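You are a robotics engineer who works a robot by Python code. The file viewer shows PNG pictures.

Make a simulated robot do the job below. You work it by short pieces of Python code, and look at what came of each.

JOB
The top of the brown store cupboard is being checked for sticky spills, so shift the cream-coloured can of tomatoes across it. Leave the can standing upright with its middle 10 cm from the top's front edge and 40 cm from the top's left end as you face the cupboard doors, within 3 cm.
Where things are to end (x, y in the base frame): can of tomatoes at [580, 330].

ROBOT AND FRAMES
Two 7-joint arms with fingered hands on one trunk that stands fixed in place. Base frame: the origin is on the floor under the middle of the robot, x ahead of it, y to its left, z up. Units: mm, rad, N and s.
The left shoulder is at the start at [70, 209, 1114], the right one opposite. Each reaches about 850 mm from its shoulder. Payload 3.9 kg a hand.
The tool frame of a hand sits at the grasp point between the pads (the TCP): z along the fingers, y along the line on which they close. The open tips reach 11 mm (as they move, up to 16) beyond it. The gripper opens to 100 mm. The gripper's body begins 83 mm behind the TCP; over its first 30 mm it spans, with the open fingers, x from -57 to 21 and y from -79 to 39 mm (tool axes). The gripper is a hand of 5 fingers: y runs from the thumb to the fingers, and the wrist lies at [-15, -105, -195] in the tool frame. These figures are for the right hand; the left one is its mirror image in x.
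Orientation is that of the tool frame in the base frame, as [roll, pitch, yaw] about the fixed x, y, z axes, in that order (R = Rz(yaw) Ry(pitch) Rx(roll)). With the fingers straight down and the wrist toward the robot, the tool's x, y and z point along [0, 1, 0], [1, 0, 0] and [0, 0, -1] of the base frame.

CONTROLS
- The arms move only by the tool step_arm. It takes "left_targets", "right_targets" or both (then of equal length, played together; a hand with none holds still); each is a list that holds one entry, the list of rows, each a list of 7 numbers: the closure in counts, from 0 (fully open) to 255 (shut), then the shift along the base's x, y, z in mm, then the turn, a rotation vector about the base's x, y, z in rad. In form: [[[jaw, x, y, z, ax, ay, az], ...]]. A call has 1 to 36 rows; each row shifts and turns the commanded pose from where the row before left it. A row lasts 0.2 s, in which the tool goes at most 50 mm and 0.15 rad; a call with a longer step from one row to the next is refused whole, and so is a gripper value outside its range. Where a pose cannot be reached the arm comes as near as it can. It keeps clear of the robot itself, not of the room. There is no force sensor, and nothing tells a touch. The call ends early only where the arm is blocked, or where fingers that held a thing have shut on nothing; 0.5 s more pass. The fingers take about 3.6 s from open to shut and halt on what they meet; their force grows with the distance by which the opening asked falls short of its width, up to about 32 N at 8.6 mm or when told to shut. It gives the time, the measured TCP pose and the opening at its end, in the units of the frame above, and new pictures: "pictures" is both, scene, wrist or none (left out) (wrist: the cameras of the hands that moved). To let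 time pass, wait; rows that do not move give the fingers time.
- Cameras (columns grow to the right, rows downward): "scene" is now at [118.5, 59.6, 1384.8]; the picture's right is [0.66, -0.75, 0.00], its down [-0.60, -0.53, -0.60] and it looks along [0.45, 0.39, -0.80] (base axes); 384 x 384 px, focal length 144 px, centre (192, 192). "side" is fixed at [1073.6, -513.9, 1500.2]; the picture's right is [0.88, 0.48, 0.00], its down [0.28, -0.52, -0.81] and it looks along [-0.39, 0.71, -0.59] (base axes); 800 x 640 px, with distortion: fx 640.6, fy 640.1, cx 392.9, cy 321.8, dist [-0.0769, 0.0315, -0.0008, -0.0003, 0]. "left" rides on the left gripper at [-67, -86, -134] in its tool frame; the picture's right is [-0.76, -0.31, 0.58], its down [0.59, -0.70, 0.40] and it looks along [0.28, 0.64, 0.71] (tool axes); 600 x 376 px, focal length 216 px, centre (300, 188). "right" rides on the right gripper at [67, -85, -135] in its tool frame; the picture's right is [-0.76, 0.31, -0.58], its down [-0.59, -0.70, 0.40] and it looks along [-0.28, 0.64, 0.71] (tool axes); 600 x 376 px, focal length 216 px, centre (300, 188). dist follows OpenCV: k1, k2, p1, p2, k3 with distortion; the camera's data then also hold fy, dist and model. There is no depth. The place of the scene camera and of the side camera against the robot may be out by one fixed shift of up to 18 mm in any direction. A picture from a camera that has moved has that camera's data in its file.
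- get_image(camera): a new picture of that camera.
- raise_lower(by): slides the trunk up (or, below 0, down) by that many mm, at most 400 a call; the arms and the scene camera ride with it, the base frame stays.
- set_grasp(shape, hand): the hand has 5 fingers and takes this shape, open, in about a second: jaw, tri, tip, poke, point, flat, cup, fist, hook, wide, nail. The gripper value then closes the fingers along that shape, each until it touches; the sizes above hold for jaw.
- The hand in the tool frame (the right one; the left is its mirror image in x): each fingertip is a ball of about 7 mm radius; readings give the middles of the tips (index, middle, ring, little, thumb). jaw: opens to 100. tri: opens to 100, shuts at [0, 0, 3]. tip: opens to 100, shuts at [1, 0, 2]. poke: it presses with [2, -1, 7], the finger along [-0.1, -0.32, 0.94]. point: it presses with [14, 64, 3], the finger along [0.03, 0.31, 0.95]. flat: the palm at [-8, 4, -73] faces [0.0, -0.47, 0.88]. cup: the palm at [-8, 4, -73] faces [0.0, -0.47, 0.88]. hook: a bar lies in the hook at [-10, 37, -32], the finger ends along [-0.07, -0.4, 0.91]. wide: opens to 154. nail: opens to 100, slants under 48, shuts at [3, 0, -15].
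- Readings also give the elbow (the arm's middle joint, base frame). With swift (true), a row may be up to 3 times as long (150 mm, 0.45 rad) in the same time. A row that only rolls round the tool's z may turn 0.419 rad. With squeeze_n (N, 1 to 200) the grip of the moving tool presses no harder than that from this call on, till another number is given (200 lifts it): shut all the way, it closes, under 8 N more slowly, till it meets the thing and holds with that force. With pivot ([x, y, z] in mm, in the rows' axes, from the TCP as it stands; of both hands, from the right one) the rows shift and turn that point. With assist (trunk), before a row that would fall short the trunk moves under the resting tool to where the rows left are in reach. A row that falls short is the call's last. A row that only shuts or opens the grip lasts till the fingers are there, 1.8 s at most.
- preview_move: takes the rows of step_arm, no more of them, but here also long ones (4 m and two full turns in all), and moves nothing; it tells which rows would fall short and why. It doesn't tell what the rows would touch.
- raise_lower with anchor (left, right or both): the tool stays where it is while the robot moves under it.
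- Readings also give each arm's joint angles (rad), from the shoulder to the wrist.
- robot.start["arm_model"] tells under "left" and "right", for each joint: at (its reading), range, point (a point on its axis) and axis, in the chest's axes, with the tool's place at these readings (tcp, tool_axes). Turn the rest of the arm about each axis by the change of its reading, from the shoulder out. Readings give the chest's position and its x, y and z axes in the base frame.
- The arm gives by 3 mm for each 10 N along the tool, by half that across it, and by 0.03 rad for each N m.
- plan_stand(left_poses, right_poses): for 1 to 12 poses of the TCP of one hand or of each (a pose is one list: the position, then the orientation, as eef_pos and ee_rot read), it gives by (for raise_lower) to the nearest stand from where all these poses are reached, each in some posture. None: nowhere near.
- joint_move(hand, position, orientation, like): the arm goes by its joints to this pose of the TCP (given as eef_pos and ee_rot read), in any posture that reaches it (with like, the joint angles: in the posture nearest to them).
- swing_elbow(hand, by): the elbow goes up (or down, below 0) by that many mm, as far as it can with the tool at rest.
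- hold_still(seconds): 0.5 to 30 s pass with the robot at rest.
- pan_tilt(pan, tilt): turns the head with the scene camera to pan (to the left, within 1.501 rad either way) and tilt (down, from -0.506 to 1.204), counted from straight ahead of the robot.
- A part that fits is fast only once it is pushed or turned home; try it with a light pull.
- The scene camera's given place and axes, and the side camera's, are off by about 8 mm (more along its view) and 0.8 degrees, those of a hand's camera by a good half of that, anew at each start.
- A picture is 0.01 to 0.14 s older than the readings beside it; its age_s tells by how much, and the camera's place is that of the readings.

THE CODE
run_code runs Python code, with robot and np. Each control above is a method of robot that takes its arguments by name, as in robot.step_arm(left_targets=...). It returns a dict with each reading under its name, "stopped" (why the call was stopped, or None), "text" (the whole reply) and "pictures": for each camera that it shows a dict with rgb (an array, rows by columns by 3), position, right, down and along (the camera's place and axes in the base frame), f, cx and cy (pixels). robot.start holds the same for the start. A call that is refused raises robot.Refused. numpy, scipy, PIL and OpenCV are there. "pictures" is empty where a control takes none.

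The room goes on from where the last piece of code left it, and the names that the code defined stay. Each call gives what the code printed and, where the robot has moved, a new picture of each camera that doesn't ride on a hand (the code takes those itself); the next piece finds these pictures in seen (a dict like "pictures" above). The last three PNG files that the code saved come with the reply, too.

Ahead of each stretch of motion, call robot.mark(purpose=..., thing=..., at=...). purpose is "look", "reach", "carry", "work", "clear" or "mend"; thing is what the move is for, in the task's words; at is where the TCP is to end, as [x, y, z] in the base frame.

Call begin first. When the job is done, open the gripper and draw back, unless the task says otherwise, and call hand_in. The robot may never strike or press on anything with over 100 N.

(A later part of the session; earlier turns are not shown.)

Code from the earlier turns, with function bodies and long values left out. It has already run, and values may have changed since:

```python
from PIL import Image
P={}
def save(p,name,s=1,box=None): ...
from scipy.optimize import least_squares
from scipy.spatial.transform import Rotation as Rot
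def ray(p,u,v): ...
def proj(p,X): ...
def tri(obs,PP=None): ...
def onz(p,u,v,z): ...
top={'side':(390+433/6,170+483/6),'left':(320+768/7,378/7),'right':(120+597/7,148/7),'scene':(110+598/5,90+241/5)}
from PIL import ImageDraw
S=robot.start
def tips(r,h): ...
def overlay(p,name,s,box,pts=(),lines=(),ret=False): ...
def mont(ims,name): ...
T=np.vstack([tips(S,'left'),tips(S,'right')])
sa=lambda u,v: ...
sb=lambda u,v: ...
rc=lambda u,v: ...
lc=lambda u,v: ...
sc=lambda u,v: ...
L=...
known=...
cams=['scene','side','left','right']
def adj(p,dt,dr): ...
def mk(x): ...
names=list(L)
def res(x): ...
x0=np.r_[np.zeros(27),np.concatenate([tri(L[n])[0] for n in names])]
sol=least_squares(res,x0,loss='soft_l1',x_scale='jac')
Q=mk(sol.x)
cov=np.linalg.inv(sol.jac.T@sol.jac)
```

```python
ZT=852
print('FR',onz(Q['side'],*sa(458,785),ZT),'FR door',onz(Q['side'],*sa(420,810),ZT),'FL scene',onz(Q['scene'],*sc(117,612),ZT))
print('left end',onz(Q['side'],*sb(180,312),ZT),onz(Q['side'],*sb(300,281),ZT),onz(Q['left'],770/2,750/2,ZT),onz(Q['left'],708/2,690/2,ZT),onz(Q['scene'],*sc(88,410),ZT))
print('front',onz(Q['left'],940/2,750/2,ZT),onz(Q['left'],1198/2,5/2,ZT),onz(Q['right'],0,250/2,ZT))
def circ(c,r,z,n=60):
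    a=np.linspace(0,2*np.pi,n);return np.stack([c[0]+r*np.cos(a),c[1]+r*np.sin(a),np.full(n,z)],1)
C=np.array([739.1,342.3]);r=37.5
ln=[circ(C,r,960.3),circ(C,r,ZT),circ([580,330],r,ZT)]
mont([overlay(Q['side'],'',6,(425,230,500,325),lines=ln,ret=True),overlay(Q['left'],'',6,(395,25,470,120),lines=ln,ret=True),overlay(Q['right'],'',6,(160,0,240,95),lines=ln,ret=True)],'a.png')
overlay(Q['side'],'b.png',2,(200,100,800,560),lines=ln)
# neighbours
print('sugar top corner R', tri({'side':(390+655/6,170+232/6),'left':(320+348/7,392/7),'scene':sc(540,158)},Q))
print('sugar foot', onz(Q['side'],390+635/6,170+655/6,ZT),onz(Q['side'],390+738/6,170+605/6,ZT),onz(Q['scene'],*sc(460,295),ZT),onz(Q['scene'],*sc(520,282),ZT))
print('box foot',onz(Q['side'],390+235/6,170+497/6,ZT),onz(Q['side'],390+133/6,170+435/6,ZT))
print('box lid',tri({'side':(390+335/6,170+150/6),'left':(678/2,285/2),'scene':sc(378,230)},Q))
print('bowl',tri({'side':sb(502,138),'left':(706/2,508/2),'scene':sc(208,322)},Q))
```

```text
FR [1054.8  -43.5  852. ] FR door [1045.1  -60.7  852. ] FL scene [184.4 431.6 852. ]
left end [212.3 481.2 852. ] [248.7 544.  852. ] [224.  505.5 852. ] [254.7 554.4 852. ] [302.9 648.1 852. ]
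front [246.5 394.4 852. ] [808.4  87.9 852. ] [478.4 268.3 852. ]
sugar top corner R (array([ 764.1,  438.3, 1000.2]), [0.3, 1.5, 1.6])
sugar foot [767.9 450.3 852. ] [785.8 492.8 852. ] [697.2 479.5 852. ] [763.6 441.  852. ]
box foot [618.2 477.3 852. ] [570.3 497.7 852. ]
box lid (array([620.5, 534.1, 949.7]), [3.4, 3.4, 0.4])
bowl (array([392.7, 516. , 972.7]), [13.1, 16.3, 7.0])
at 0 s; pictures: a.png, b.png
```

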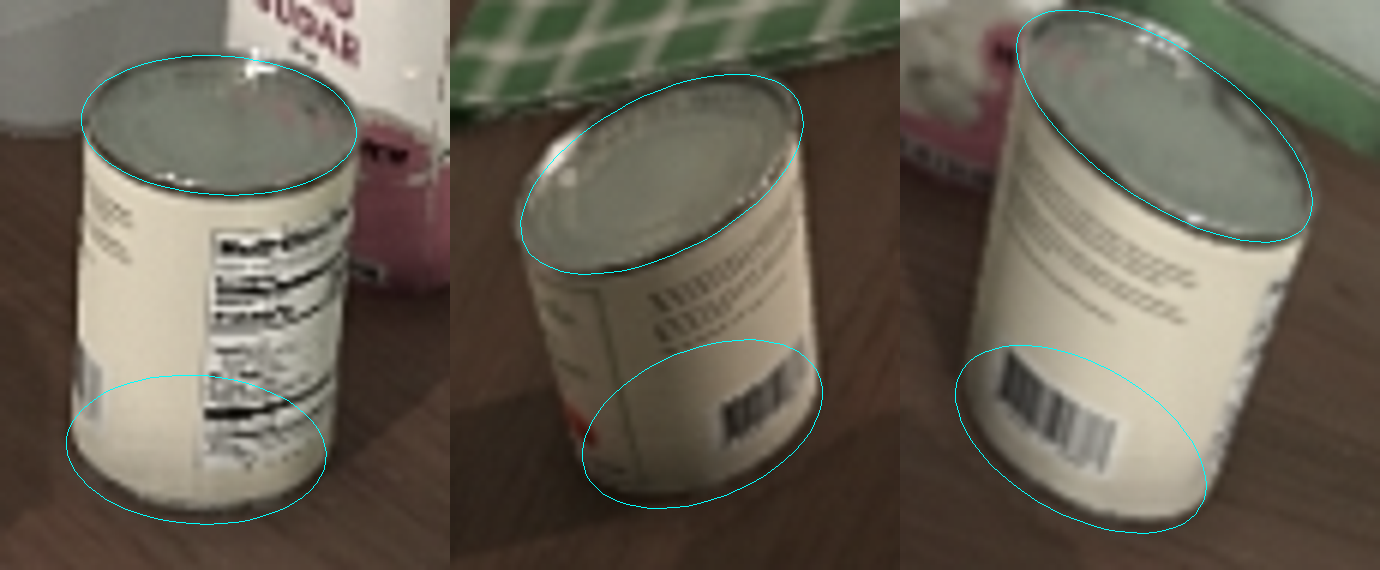

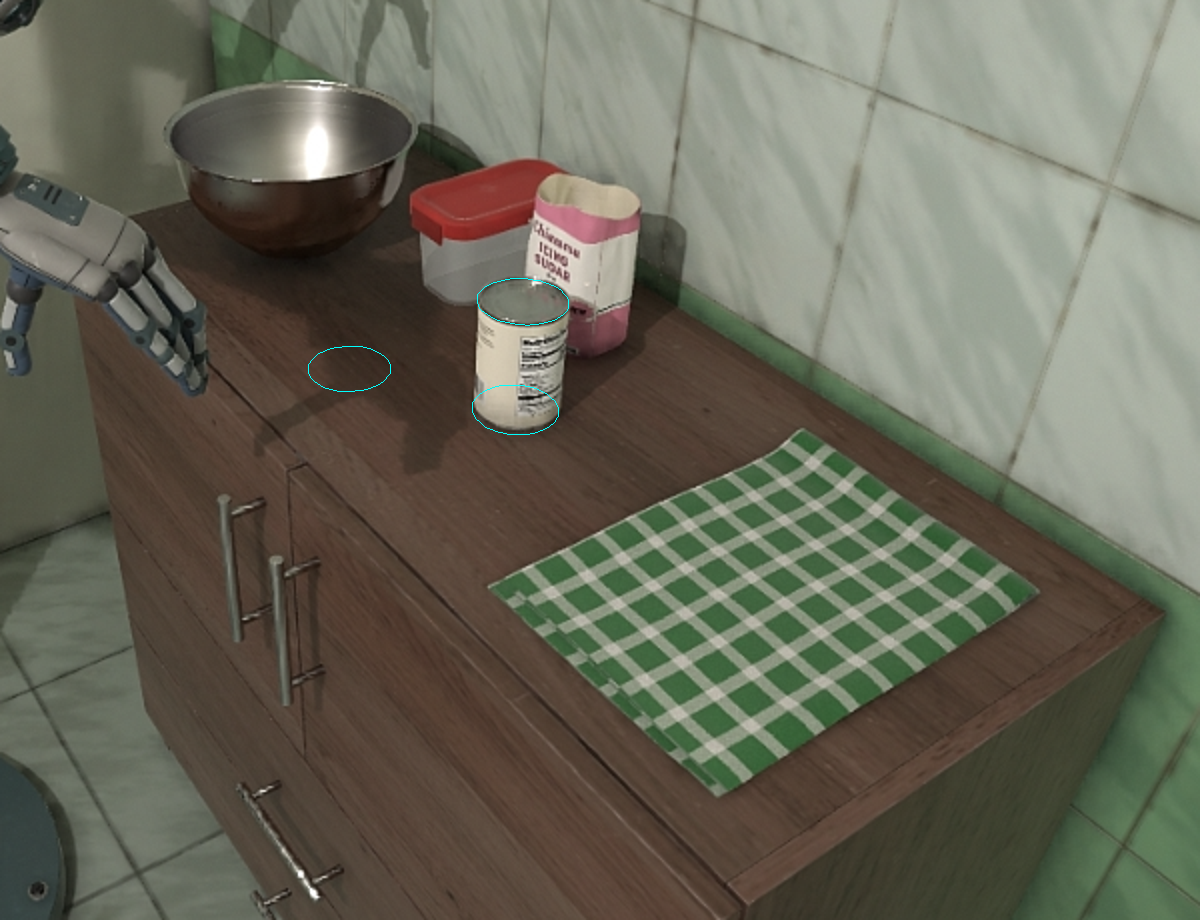

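```python
RL=Rot.from_euler('xyz',S['left_ee_rot']).as_matrix();pL=np.array(S['left_eef_pos'])
RR=Rot.from_euler('xyz',S['right_ee_rot']).as_matrix();pR=np.array(S['right_eef_pos'])
def on_toolx(p,u,v,R,t,x):
    o,d=ray(p,u,v);o=R.T@(o-t);d=R.T@d;return (o+d*(x-o[0])/d[0]).round(1)
for n,(u,v),x in [('MCP',(400,185),-10),('PIP',(450,338),-15),('DIP',(487,403),-10),('tip',(507,452),-6),('th base',(195,125),0),('th MCP',(160,285),0),('th IP',(125,390),-9),('th tip',(146,460),0),('mid PIP',(510,307),3)]:
    print(n,on_toolx(Q['side'],255+u/6,10+v/6,RL,pL,x))
grid=[]
for y in range(-80,81,20): grid.append([pL+RL@[-6,y,-100],pL+RL@[-6,y,20]])
for z in range(-100,21,20): grid.append([pL+RL@[-6,-80,z],pL+RL@[-6,80,z]])
overlay(Q['side'],'a.png',10,(255,5,365,105),T[:5],lines=grid)
overlay(Q['side'],'b.png',10,(190,190,320,310),T[5:])
```

```text
MCP [-10.   27.1 -79.3]
PIP [-15.   40.  -36.5]
DIP [-10.   49.6 -15.9]
tip [-6.  54.5  0.1]
th base [  0.  -33.9 -94.3]
th MCP [  0.  -48.9 -48.4]
th IP [ -9.  -60.9 -19.7]
th tip [  0.  -58.5   4.2]
mid PIP [  3.   56.5 -40.9]
at 0 s; pictures: a.png, b.png
```

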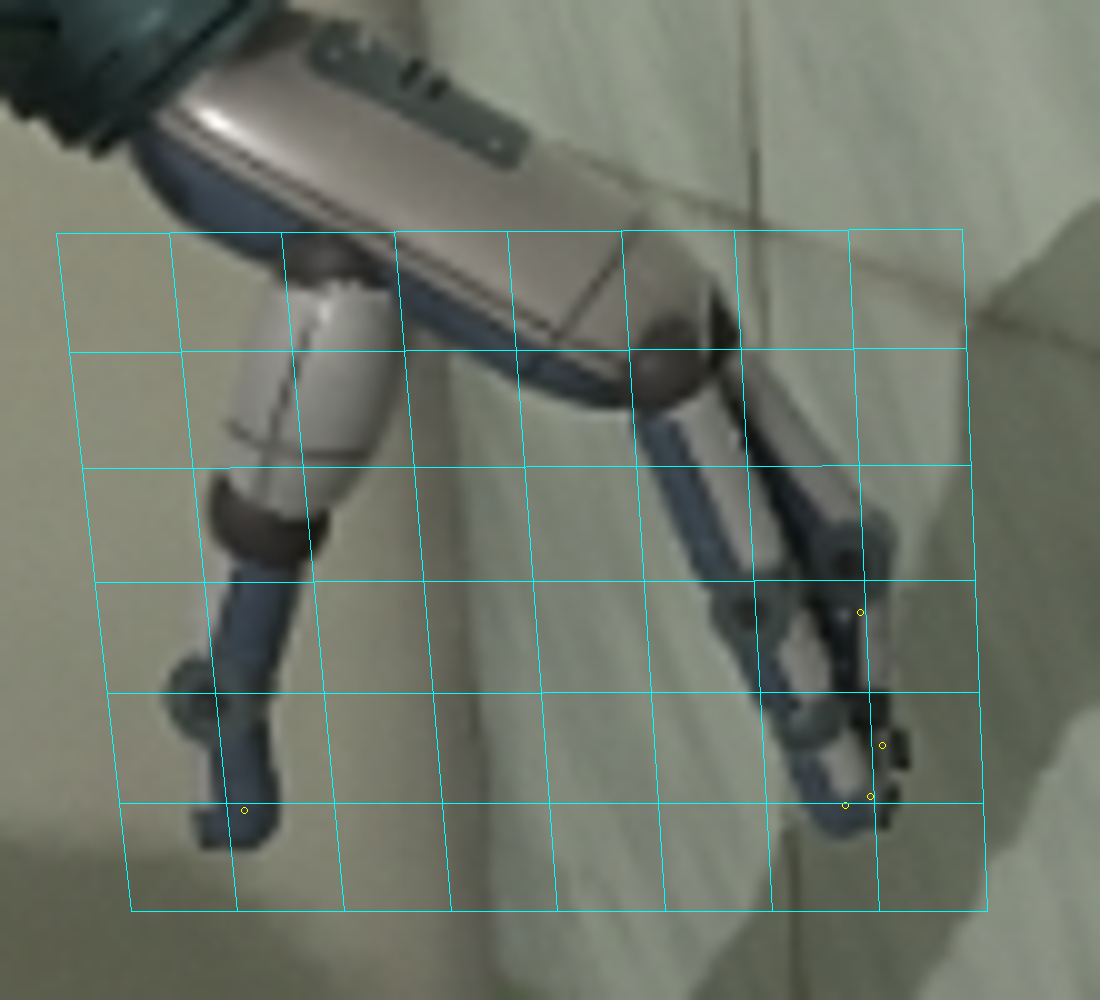

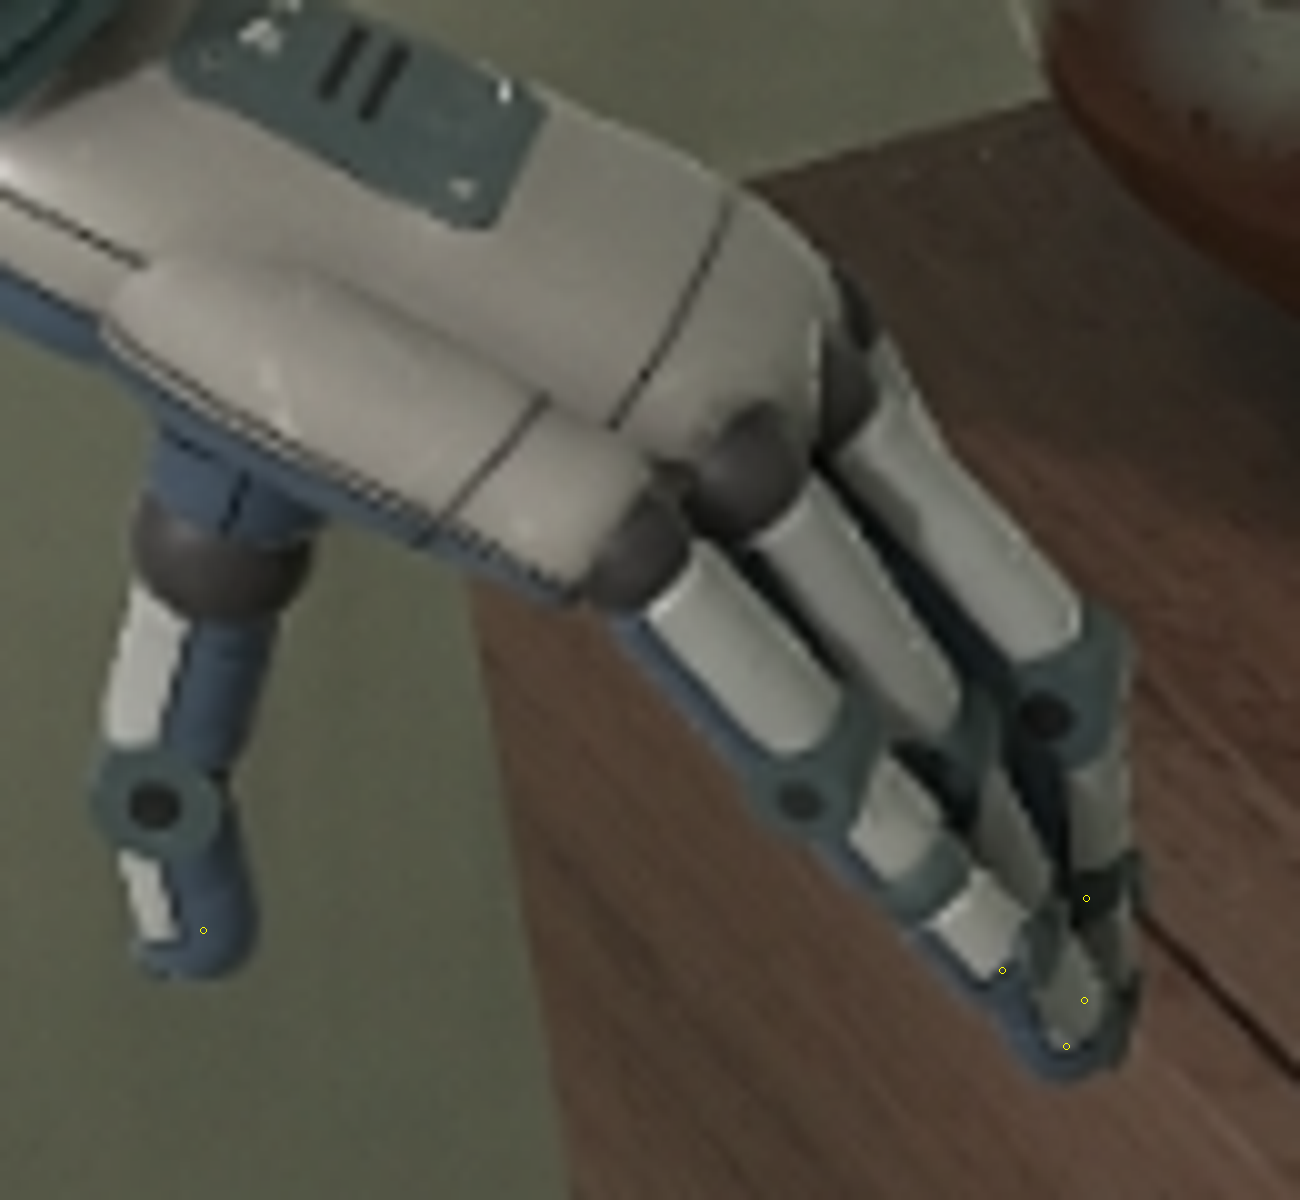

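```python
def Rdown(deg): return Rot.from_euler('xyz',[np.pi,0,np.pi/2+np.radians(deg)])
def bez(cp,n,ease=True):
    cp=np.array(cp,float);t=np.linspace(0,1,600)
    from math import comb
    k=len(cp)-1;B=sum(comb(k,i)*(t**i*(1-t)**(k-i))[:,None]*cp[i] for i in range(k+1))
    s=np.r_[0,np.cumsum(np.linalg.norm(np.diff(B,axis=0),axis=1))]
    u=np.linspace(0,1,n+1);e=(3*u**2-2*u**3)*.8+.2*u if ease else u
    return np.stack([np.interp(e*s[-1],s,B[:,j]) for j in range(3)],1),e
def mkrows(pts,e,rv,jaw):
    d=np.diff(pts,axis=0);de=np.diff(e);jaw=np.broadcast_to(jaw,len(d))
    return [[float(jaw[i]),*map(float,d[i]),*map(float,np.array(rv)*de[i])] for i in range(len(d))]
C=np.array([740.,343.]);Rg=Rdown(0)
off=Rg.apply([5,-2.5,0])
G=np.array([C[0]-off[0],C[1]-off[1],937.]);print(G)
A=G+[0,0,58]
pts,e=bez([pL,pL+[150,-90,-20],[A[0],A[1]-5,1100],A],15)
rv=(Rg*Rot.from_matrix(RL).inv()).as_rotvec()
rows=mkrows(pts,e,rv,0);print(pts.round(),np.linalg.norm(np.diff(pts,axis=0),axis=1).max())
r=robot.preview_move(left_targets=[rows+[[0,0,0,-58,0,0,0],[0,0,0,35,0,0,0],[0,-160,-13,0,0,0,0],[0,0,0,-35,0,0,0],[0,0,0,60,0,0,0],[0,-50,0,60,0,0,0]]]);print(r['text'])
```

```text
[742.5 338.  937. ]
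[[ 367.  473. 1145.]
 [ 376.  468. 1144.]
 [ 393.  458. 1142.]
 [ 416.  446. 1139.]
 [ 445.  432. 1135.]
 [ 478.  418. 1130.]
 [ 514.  403. 1124.]
 [ 553.  389. 1117.]
 [ 592.  376. 1107.]
 [ 630.  364. 1096.]
 [ 666.  354. 1082.]
 [ 697.  346. 1065.]
 [ 722.  341. 1045.]
 [ 736.  338. 1024.]
 [ 742.  338. 1006.]
 [ 742.  338.  995.]] 42.33064197070156
every row is in reach
left fingertips at the last pose, as now bent (base frame): [[587.0, 319.0, 1057.0], [589.0, 336.0, 1053.0], [590.0, 353.0, 1057.0], [586.0, 368.0, 1078.0], [474.0, 325.0, 1054.0]]
at 0 s; pictures: scene, side
```

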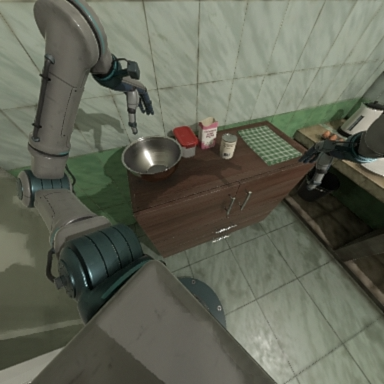

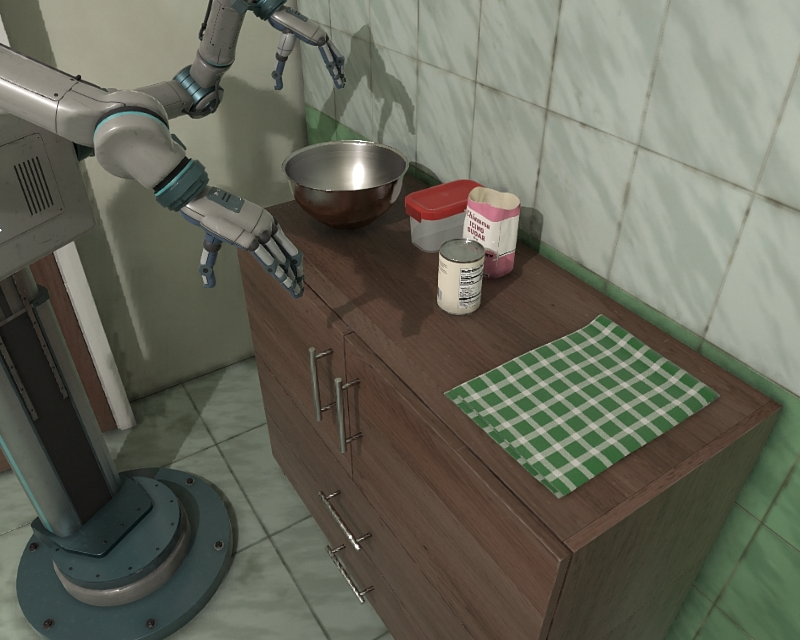

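```python
M=S['arm_model']['left'];q0=np.array(M['at']);ch=np.array(S['chest position'])
def fk(q):
    R=np.eye(3);t=np.zeros(3);J=[]
    for i in range(7):
        a=np.array(M['axis'][i]);a/=np.linalg.norm(a);p=np.array(M['point'][i])
        J.append(R@p+t+ch)
        Ri=Rot.from_rotvec(a*(q[i]-q0[i])).as_matrix()
        t=t+R@(p-Ri@p);R=R@Ri
    return R@np.array(M['tcp'])+t+ch,R@np.array(M['tool_axes']).T,np.array(J)
def ik(q,p,R):
    f=lambda x:np.r_[(fk(x)[0]-p),300*Rot.from_matrix(fk(x)[1]@R.T).as_rotvec(),1.0*(x-q)]
    rg=np.array(M['range']);return least_squares(f,q,bounds=(rg[:,0],rg[:,1])).x
q=q0.copy()
seq=[(p,(Rot.from_rotvec(rv*k)).as_matrix()@RL) for p,k in zip(pts,e)]+[(G+d,Rg.as_matrix()) for d in([0,0,0],[-80,-6,30],[-160,-13,0],[-160,-13,100])]
for p,R in seq:
    q=ik(q,p,R);print(p.round(),q.round(2),fk(q)[2][3].round(),fk(q)[2][5].round())
# bowl rim
obs=[('side',sb(248,150)),('side',sb(757,135)),('side',sb(500,40)),('side',sb(480,245)),('left',(861/2,500/2)),('left',(700/2,338/2)),('left',(700/2,689/2)),('left',(552/2,470/2)),('left',(810/2,635/2)),('left',(820/2,392/2))]
f=lambda x:[np.linalg.norm(proj(Q[c],circ(x[:2],x[3],x[2],3000))-uv,axis=1).min() for c,uv in obs]
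print(least_squares(f,[400,530,975,135],diff_step=1e-3).x)
```

```text
[ 367.  473. 1145.] [ 2.53  1.79  1.48  2.05 -0.84 -2.46  1.53] [  53.  498. 1085.] [ 267.  439. 1340.]
[ 376.  468. 1144.] [ 2.53  1.77  1.46  2.05 -0.87 -2.42  1.51] [  57.  499. 1089.] [ 276.  434. 1339.]
[ 393.  458. 1142.] [ 2.52  1.73  1.42  2.03 -0.92 -2.34  1.48] [  64.  499. 1098.] [ 291.  427. 1337.]
[ 416.  446. 1139.] [ 2.51  1.67  1.38  2.   -0.98 -2.24  1.43] [  74.  500. 1110.] [ 314.  418. 1334.]
[ 445.  432. 1135.] [ 2.47  1.6   1.34  1.96 -1.04 -2.12  1.38] [  88.  499. 1126.] [ 341.  407. 1330.]
[ 478.  418. 1130.] [ 2.43  1.51  1.31  1.9  -1.09 -1.99  1.32] [ 106.  496. 1144.] [ 374.  397. 1325.]
[ 514.  403. 1124.] [ 2.37  1.41  1.29  1.81 -1.14 -1.86  1.25] [ 128.  490. 1162.] [ 409.  386. 1319.]
[ 553.  389. 1117.] [ 2.3   1.3   1.28  1.7  -1.18 -1.73  1.17] [ 154.  480. 1178.] [ 447.  377. 1312.]
[ 592.  376. 1107.] [ 2.23  1.18  1.28  1.58 -1.2  -1.62  1.08] [ 182.  466. 1190.] [ 486.  368. 1302.]
[ 630.  364. 1096.] [ 2.15  1.07  1.29  1.44 -1.21 -1.51  0.98] [ 211.  449. 1197.] [ 524.  361. 1291.]
[ 666.  354. 1082.] [ 2.07  0.96  1.3   1.29 -1.21 -1.43  0.87] [ 239.  429. 1198.] [ 560.  355. 1277.]
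[ 697.  346. 1065.] [ 2.    0.86  1.32  1.13 -1.2  -1.35  0.76] [ 265.  409. 1194.] [ 591.  351. 1260.]
[ 722.  341. 1045.] [ 1.92  0.77  1.33  1.   -1.19 -1.29  0.66] [ 285.  391. 1185.] [ 616.  350. 1240.]
[ 736.  338. 1024.] [ 1.87  0.72  1.35  0.91 -1.18 -1.24  0.58] [ 297.  379. 1176.] [ 631.  350. 1219.]
[ 742.  338. 1006.] [ 1.83  0.71  1.35  0.89 -1.18 -1.2   0.53] [ 301.  376. 1168.] [ 636.  352. 1201.]
[742. 338. 995.] [ 1.81  0.72  1.35  0.89 -1.19 -1.17  0.51] [ 301.  377. 1163.] [ 637.  353. 1190.]
[742. 338. 937.] [ 1.73  0.74  1.32  0.93 -1.25 -1.04  0.5 ] [ 301.  383. 1142.] [ 637.  353. 1132.]
[662. 332. 967.] [ 1.87  1.05  1.3   1.45 -1.38 -1.15  0.78] [ 234.  445. 1156.] [ 557.  347. 1162.]
[582. 325. 937.] [ 1.88  1.31  1.27  1.84 -1.53 -1.17  0.95] [ 170.  481. 1137.] [ 477.  340. 1132.]
[ 582.  325. 1037.] [ 2.04  1.26  1.36  1.77 -1.3  -1.43  0.95] [ 176.  476. 1160.] [ 477.  340. 1232.]
[401.84302266 528.00248759 975.94975726 128.66376141]
at 0 s; pictures: none, as the robot has not moved
```

```python
robot.mark(purpose="reach",thing="can of tomatoes",at=G.tolist())
r=robot.step_arm(left_targets=[rows],pictures="both");print(r['text'])
def corr(r):
    out={}
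    for c,p in r['pictures'].items():
        i=cams.index(c);dt=sol.x[6*i:6*i+3]+(sol.x[24:27] if i<2 else 0);dr=sol.x[6*i+3:6*i+6]
        if c=='left':
            D=Rot.from_euler('xyz',r['left_ee_rot']).as_matrix()@RL.T;dt=D@dt;dr=D@dr
        out[c]=adj(p,dt,dr)
    return out
Q1=corr(r);ln=[circ(C,37.5,960.3),circ(C,37.5,854)]
overlay(Q1['left'],'a.png',3,(150,60,500,376),tips(r,'left'),lines=ln)
overlay(Q1['side'],'b.png',5,(370,130,570,330),tips(r,'left'),lines=ln)
```

```text
time_s: 3.7
left_eef_pos: [741.6, 338.2, 993.8]
left_ee_rot: [3.141, -0.003, 1.572]
left_width: 99.6
left_shape: jaw
left_fingertips: [[-6.3, 54.7, 0.4], [11.2, 57.5, 3.8], [28.9, 58.2, -0.5], [42.2, 53.8, -21.6], [0.4, -58.2, 3.1]]
left_joint angles: [1.833, 0.719, 1.3, 0.899, -1.161, -1.152, 0.504]
left_elbow: [300.3, 377.2, 1167.8]
right_eef_pos: [599.7, 0.2, 1052.8]
right_ee_rot: [3.141, 0.0, 2.043]
right_width: 100.3
right_shape: jaw
right_fingertips: [[5.8, 54.9, 0.0], [-11.1, 56.7, 4.2], [-27.9, 57.4, -0.3], [-42.5, 53.9, -21.0], [0.4, -57.6, 2.7]]
right_joint angles: [2.702, -0.056, 0.363, 1.574, 0.12, -0.576, 0.01]
right_elbow: [218.5, -182.1, 1360.1]
left joints allow a turn about the tool's z of: [0.524, -1.222]
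trunk travel left (down, up): [-755.0, 85.0]
chest position: [-0.4, 1.6, 1113.8]
chest axes: [[1.0, 0.0, 0.0001], [0.0, 1.0, -0.0001], [-0.0001, 0.0001, 1.0]]
head pan, tilt: [0.717, 0.93]
Traceback (most recent call last):
  File "code11", line 14, in <module>
    overlay(Q1['side'],'b.png',5,(370,130,570,330),tips(r,'left'),lines=ln)
            ~~^^^^^^^^
KeyError: 'side'
at 4 s; pictures: scene, side, a.png
```

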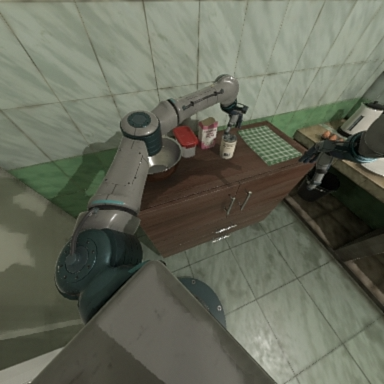

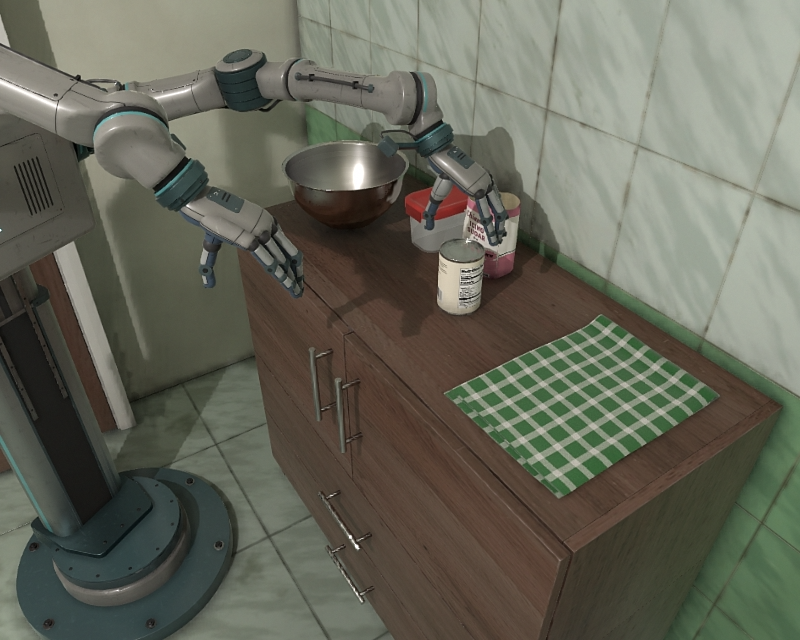

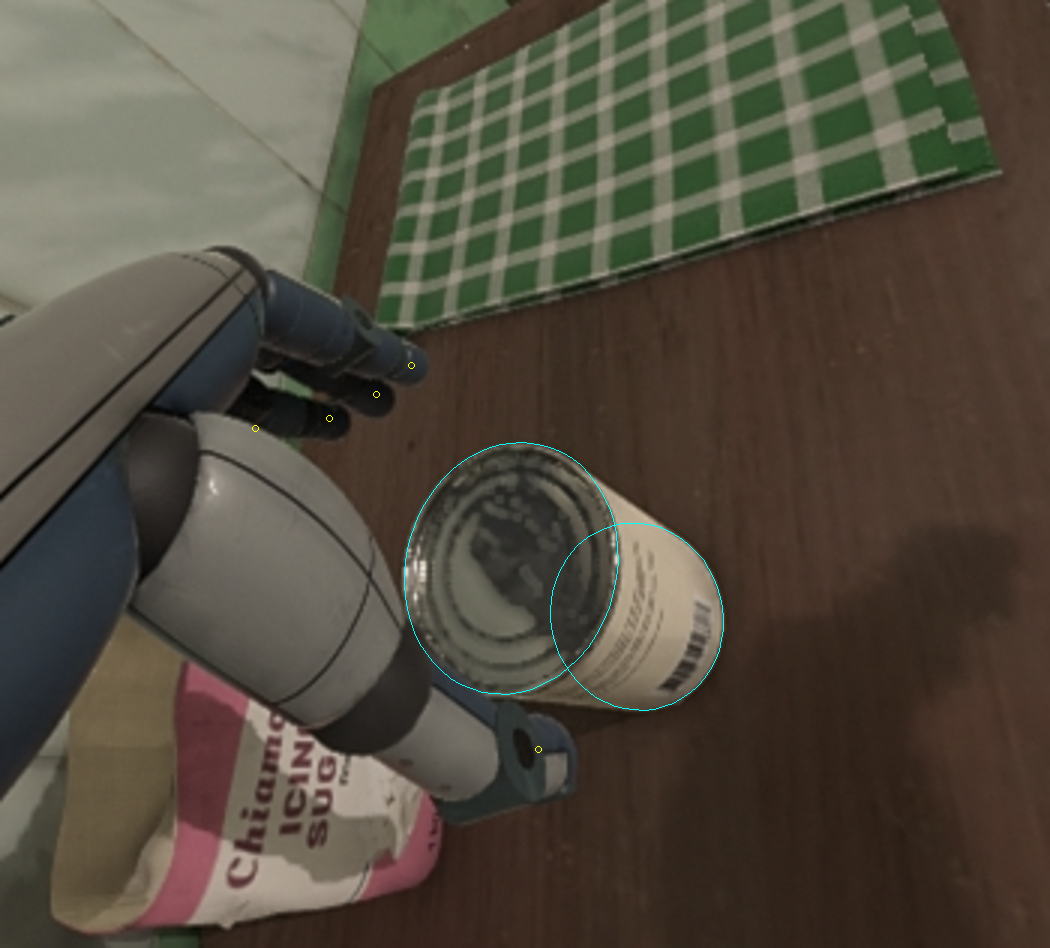

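```python
p=np.array(r['left_eef_pos'])
pts,e=bez([p,G],5)
rows=mkrows(pts,e,[0,0,0],0)+[[255,0,0,0,0,0,0]]
robot.mark(purpose="reach",thing="can of tomatoes",at=G.tolist())
r=robot.step_arm(left_targets=[rows],squeeze_n=25,pictures="both")
def show(r,c,zb):
    print({k:r[k] for k in('stopped','time_s','left_eef_pos','left_ee_rot','left_width','left_fingertips','left_elbow')})
    r['pictures']['side']=robot.get_image(camera='side')['pictures']['side']
    Q1=corr(r);ln=[circ(c,37.5,zb+106.3),circ(c,37.5,zb)]
    overlay(Q1['left'],'a.png',3,(150,60,500,376),tips(r,'left'),lines=ln)
    overlay(Q1['side'],'b.png',5,(320,140,540,330),tips(r,'left'),lines=ln)
    return Q1
Q2=show(r,C,854);rg=r
```

```text
{'stopped': None, 'time_s': 7.2, 'left_eef_pos': [742.5, 337.3, 940.0], 'left_ee_rot': [-3.136, -0.001, 1.572], 'left_width': 59.6, 'left_fingertips': [[-6.0, 35.4, 3.9], [12.3, 38.0, 4.4], [28.3, 32.3, -0.7], [42.4, 31.3, -11.4], [-1.2, -44.8, 4.3]], 'left_elbow': [301.1, 381.1, 1149.7]}
at 7 s; pictures: scene, side, a.png, b.png
```

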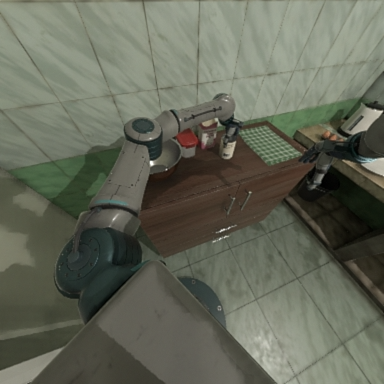

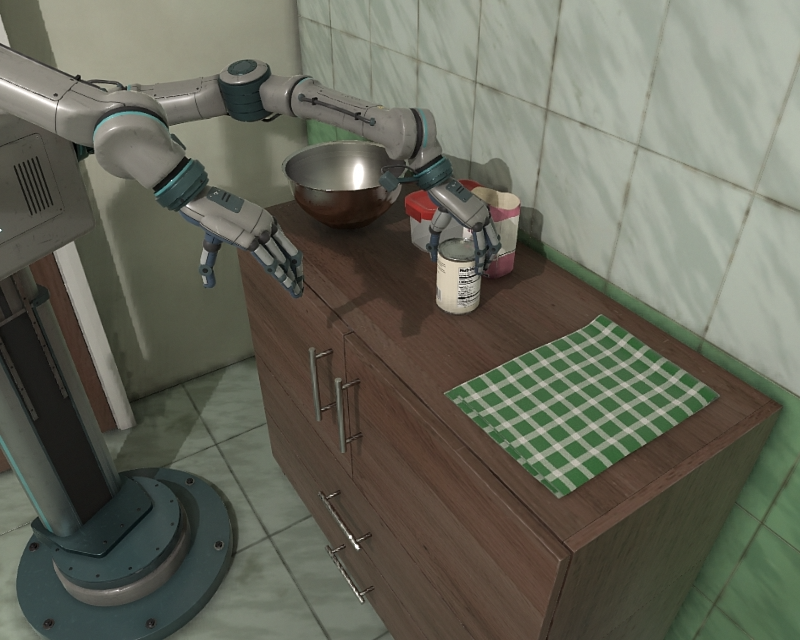

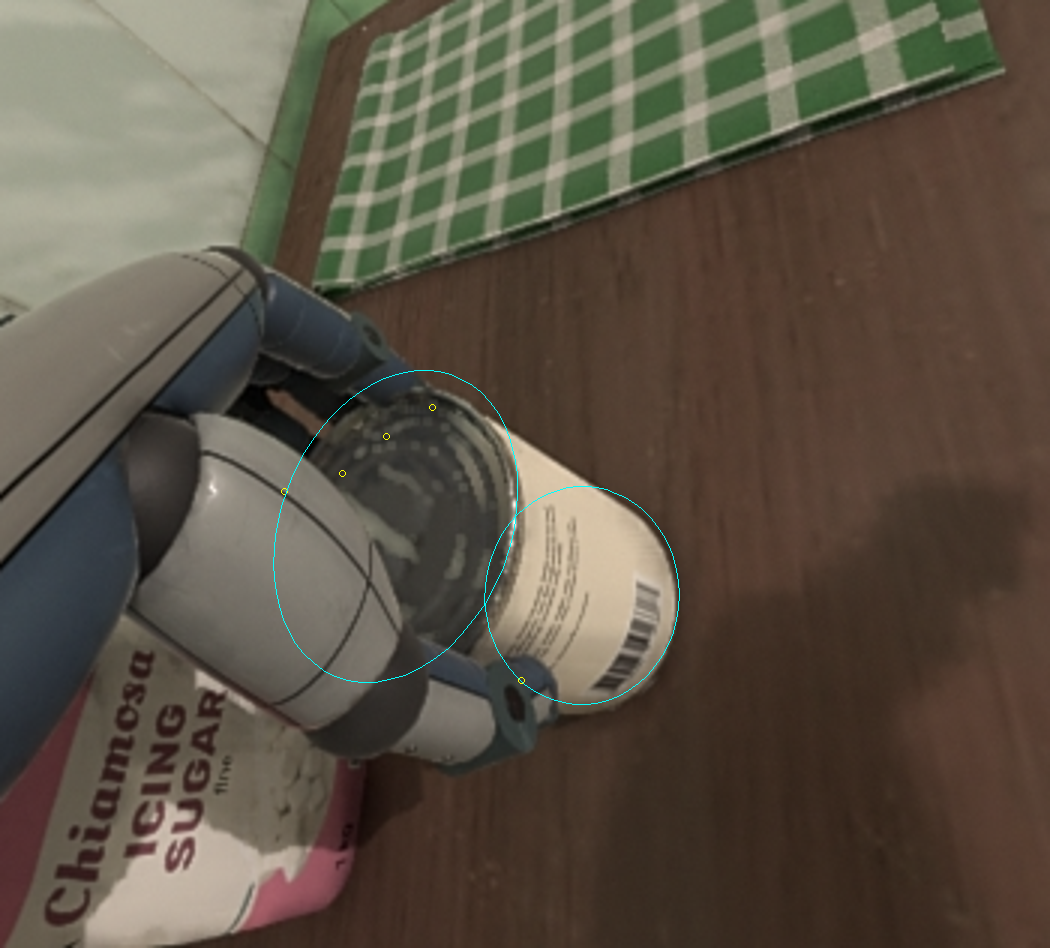

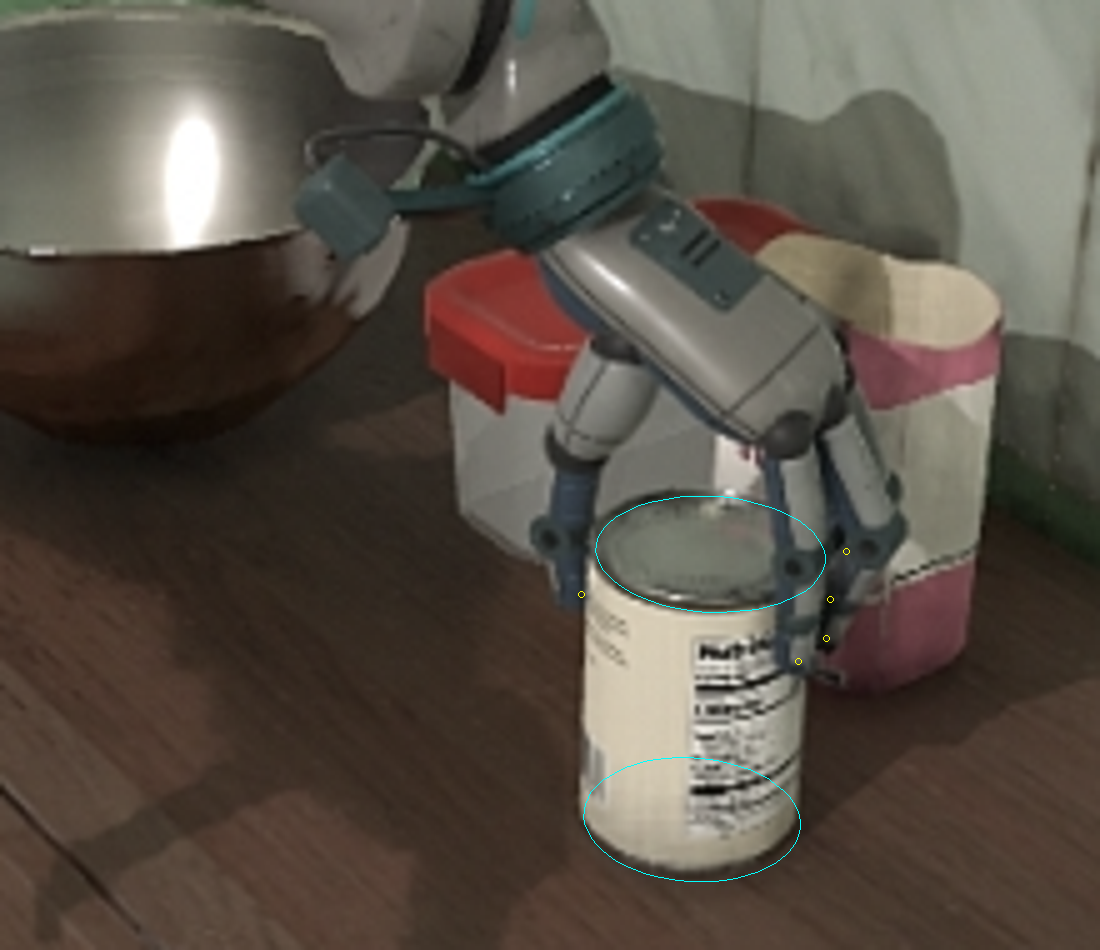

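```python
Pg=np.array(rg['left_eef_pos']);C2=np.array([737.,343.])
goal=np.array([580.,329.])
E=np.r_[Pg[:2]+goal-C2,938.]
robot.mark(purpose="carry",thing="can of tomatoes",at=E.tolist())
r=robot.step_arm(left_targets=[[[255,0,0,5,0,0,0],[255,-1,0,9,0,0,0],[255,-3,-.5,11,0,0,0],[255,-7,-1,10,0,0,0]]],pictures="both")
d=np.array(r['left_eef_pos'])-Pg
Q3=show(r,C2+d[:2],854+d[2])
```

```text
{'stopped': None, 'time_s': 8.4, 'left_eef_pos': [733.1, 337.6, 973.9], 'left_ee_rot': [-3.141, 0.001, 1.573], 'left_width': 56.9, 'left_fingertips': [[-6.0, 35.4, 3.9], [11.0, 38.1, 4.4], [28.3, 32.3, -0.7], [42.4, 31.3, -11.4], [-1.5, -44.3, 3.8]], 'left_elbow': [289.1, 392.5, 1162.0]}
at 8 s; pictures: scene, side, a.png, b.png
```

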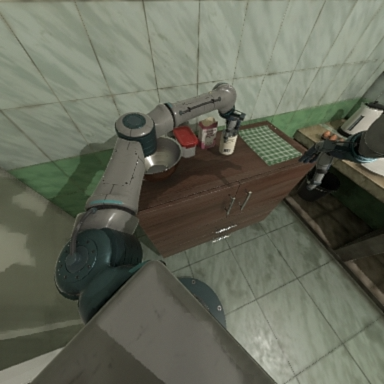

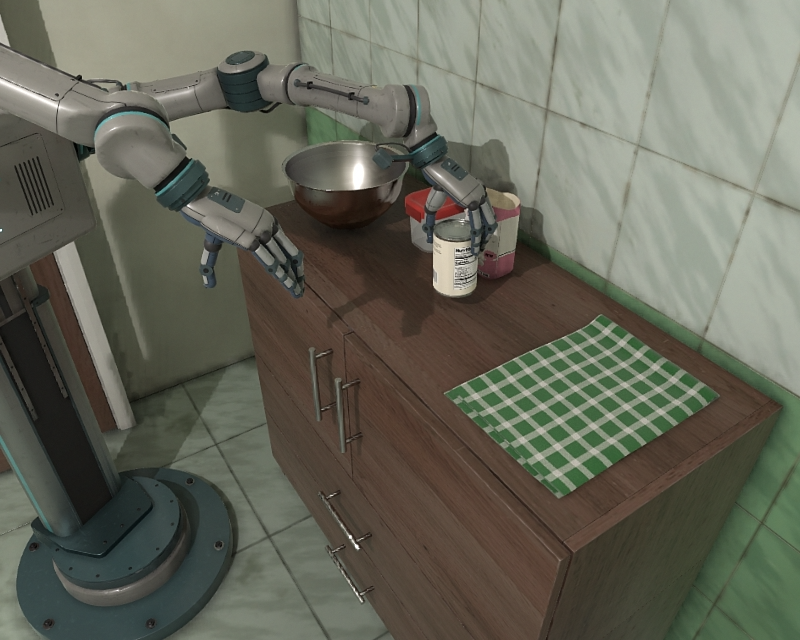

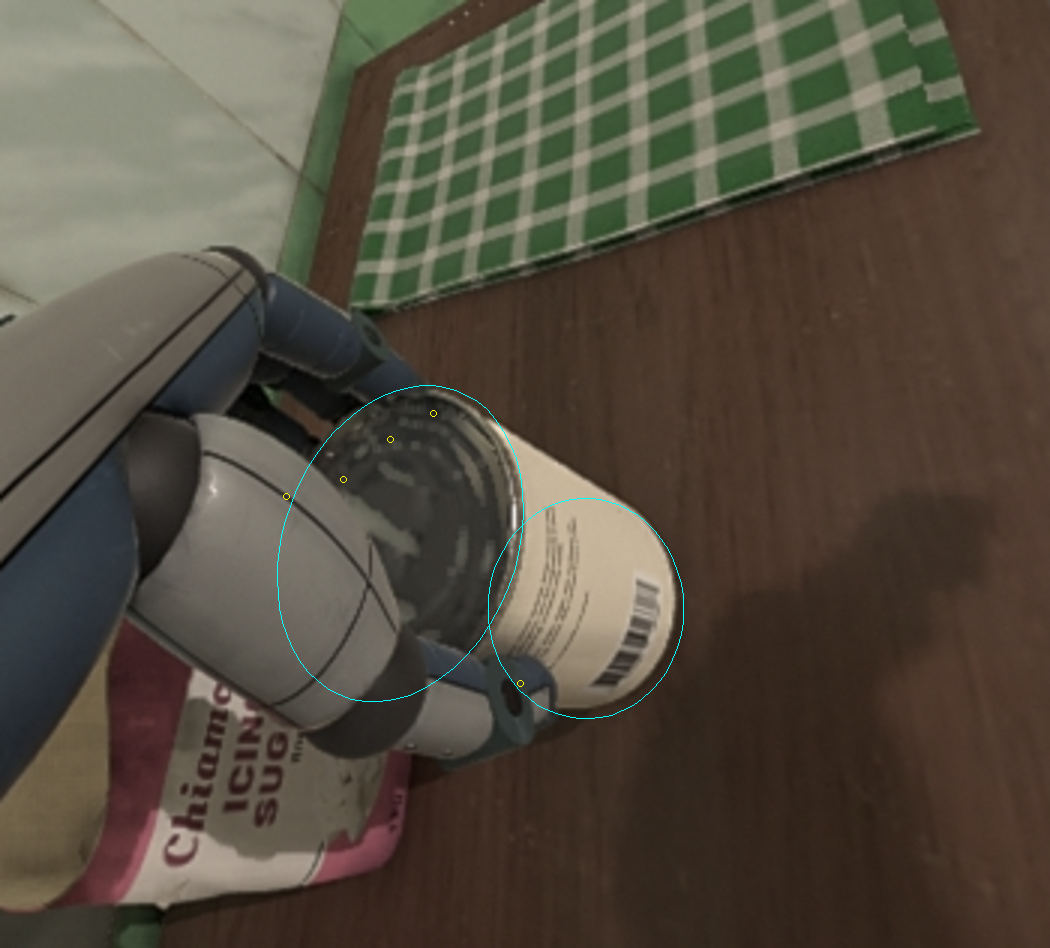

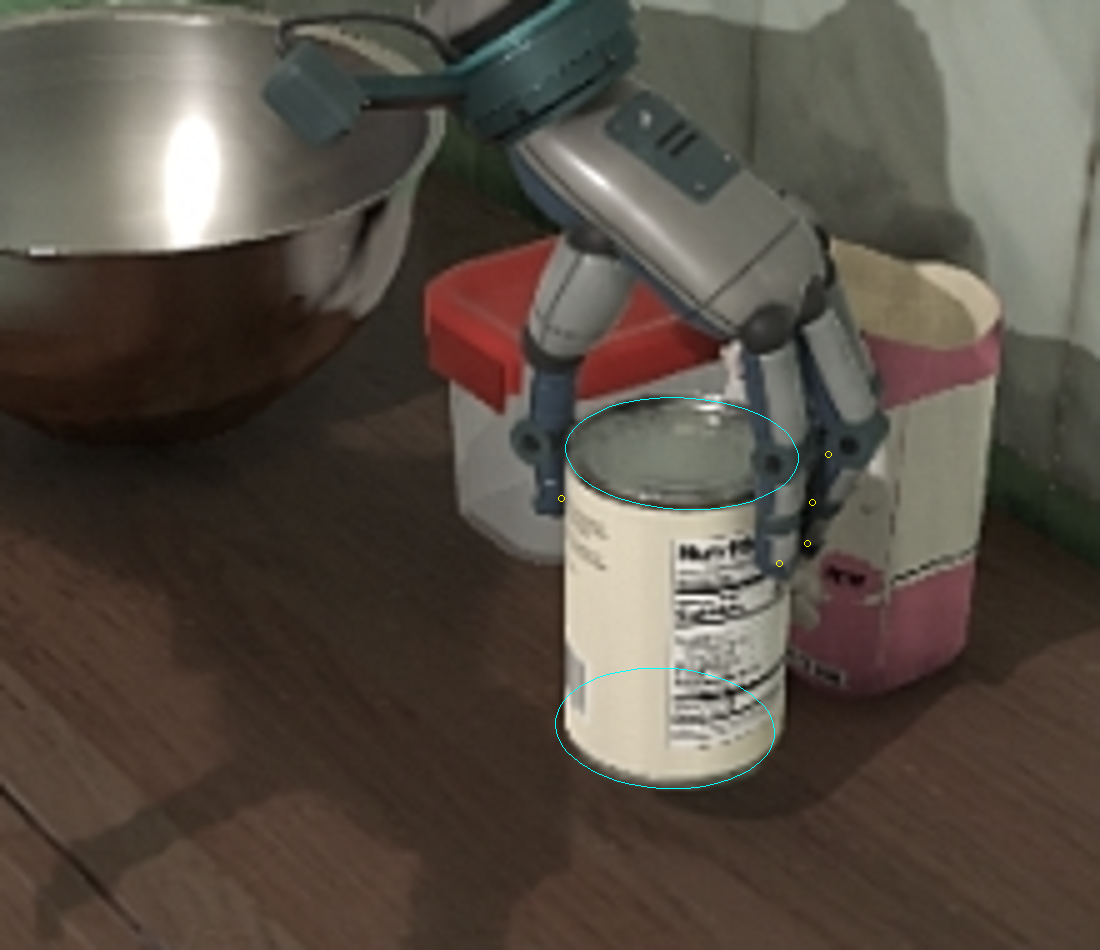

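```python
p=np.array(r['left_eef_pos']);E=np.array([584.5,323.5,938.4])
pts,e=bez([p,p+[-40,-6,12],E+[0,0,75],E+[0,0,5]],10)
rows=mkrows(pts,e,[0,0,0],255)+[[255,0,0,-3,0,0,0],[255,0,0,-2,0,0,0]]
print(pts.round())
robot.mark(purpose="carry",thing="can of tomatoes",at=E.tolist())
r=robot.step_arm(left_targets=[rows],pictures="both")
Q4=show(r,goal,854)
```

```text
[[733. 338. 974.]
 [726. 337. 976.]
 [712. 335. 980.]
 [693. 333. 984.]
 [671. 331. 988.]
 [647. 329. 989.]
 [622. 327. 987.]
 [601. 325. 979.]
 [589. 324. 965.]
 [585. 324. 951.]
 [584. 324. 943.]]
{'stopped': 'stopped in row 11 (left hand): the held thing left the tool; the commanded pose is now the measured one', 'time_s': 10.9, 'left_eef_pos': [582.3, 323.0, 944.4], 'left_ee_rot': [-3.141, -0.001, 1.573], 'left_width': 24.1, 'left_fingertips': [[-6.4, 14.5, 2.4], [11.8, 20.2, 3.1], [28.0, 24.4, -0.9], [43.3, 24.6, -11.0], [0.0, -14.3, 1.2]], 'left_elbow': [171.2, 478.5, 1146.9]}
at 12 s; pictures: scene, side, a.png, b.png
```

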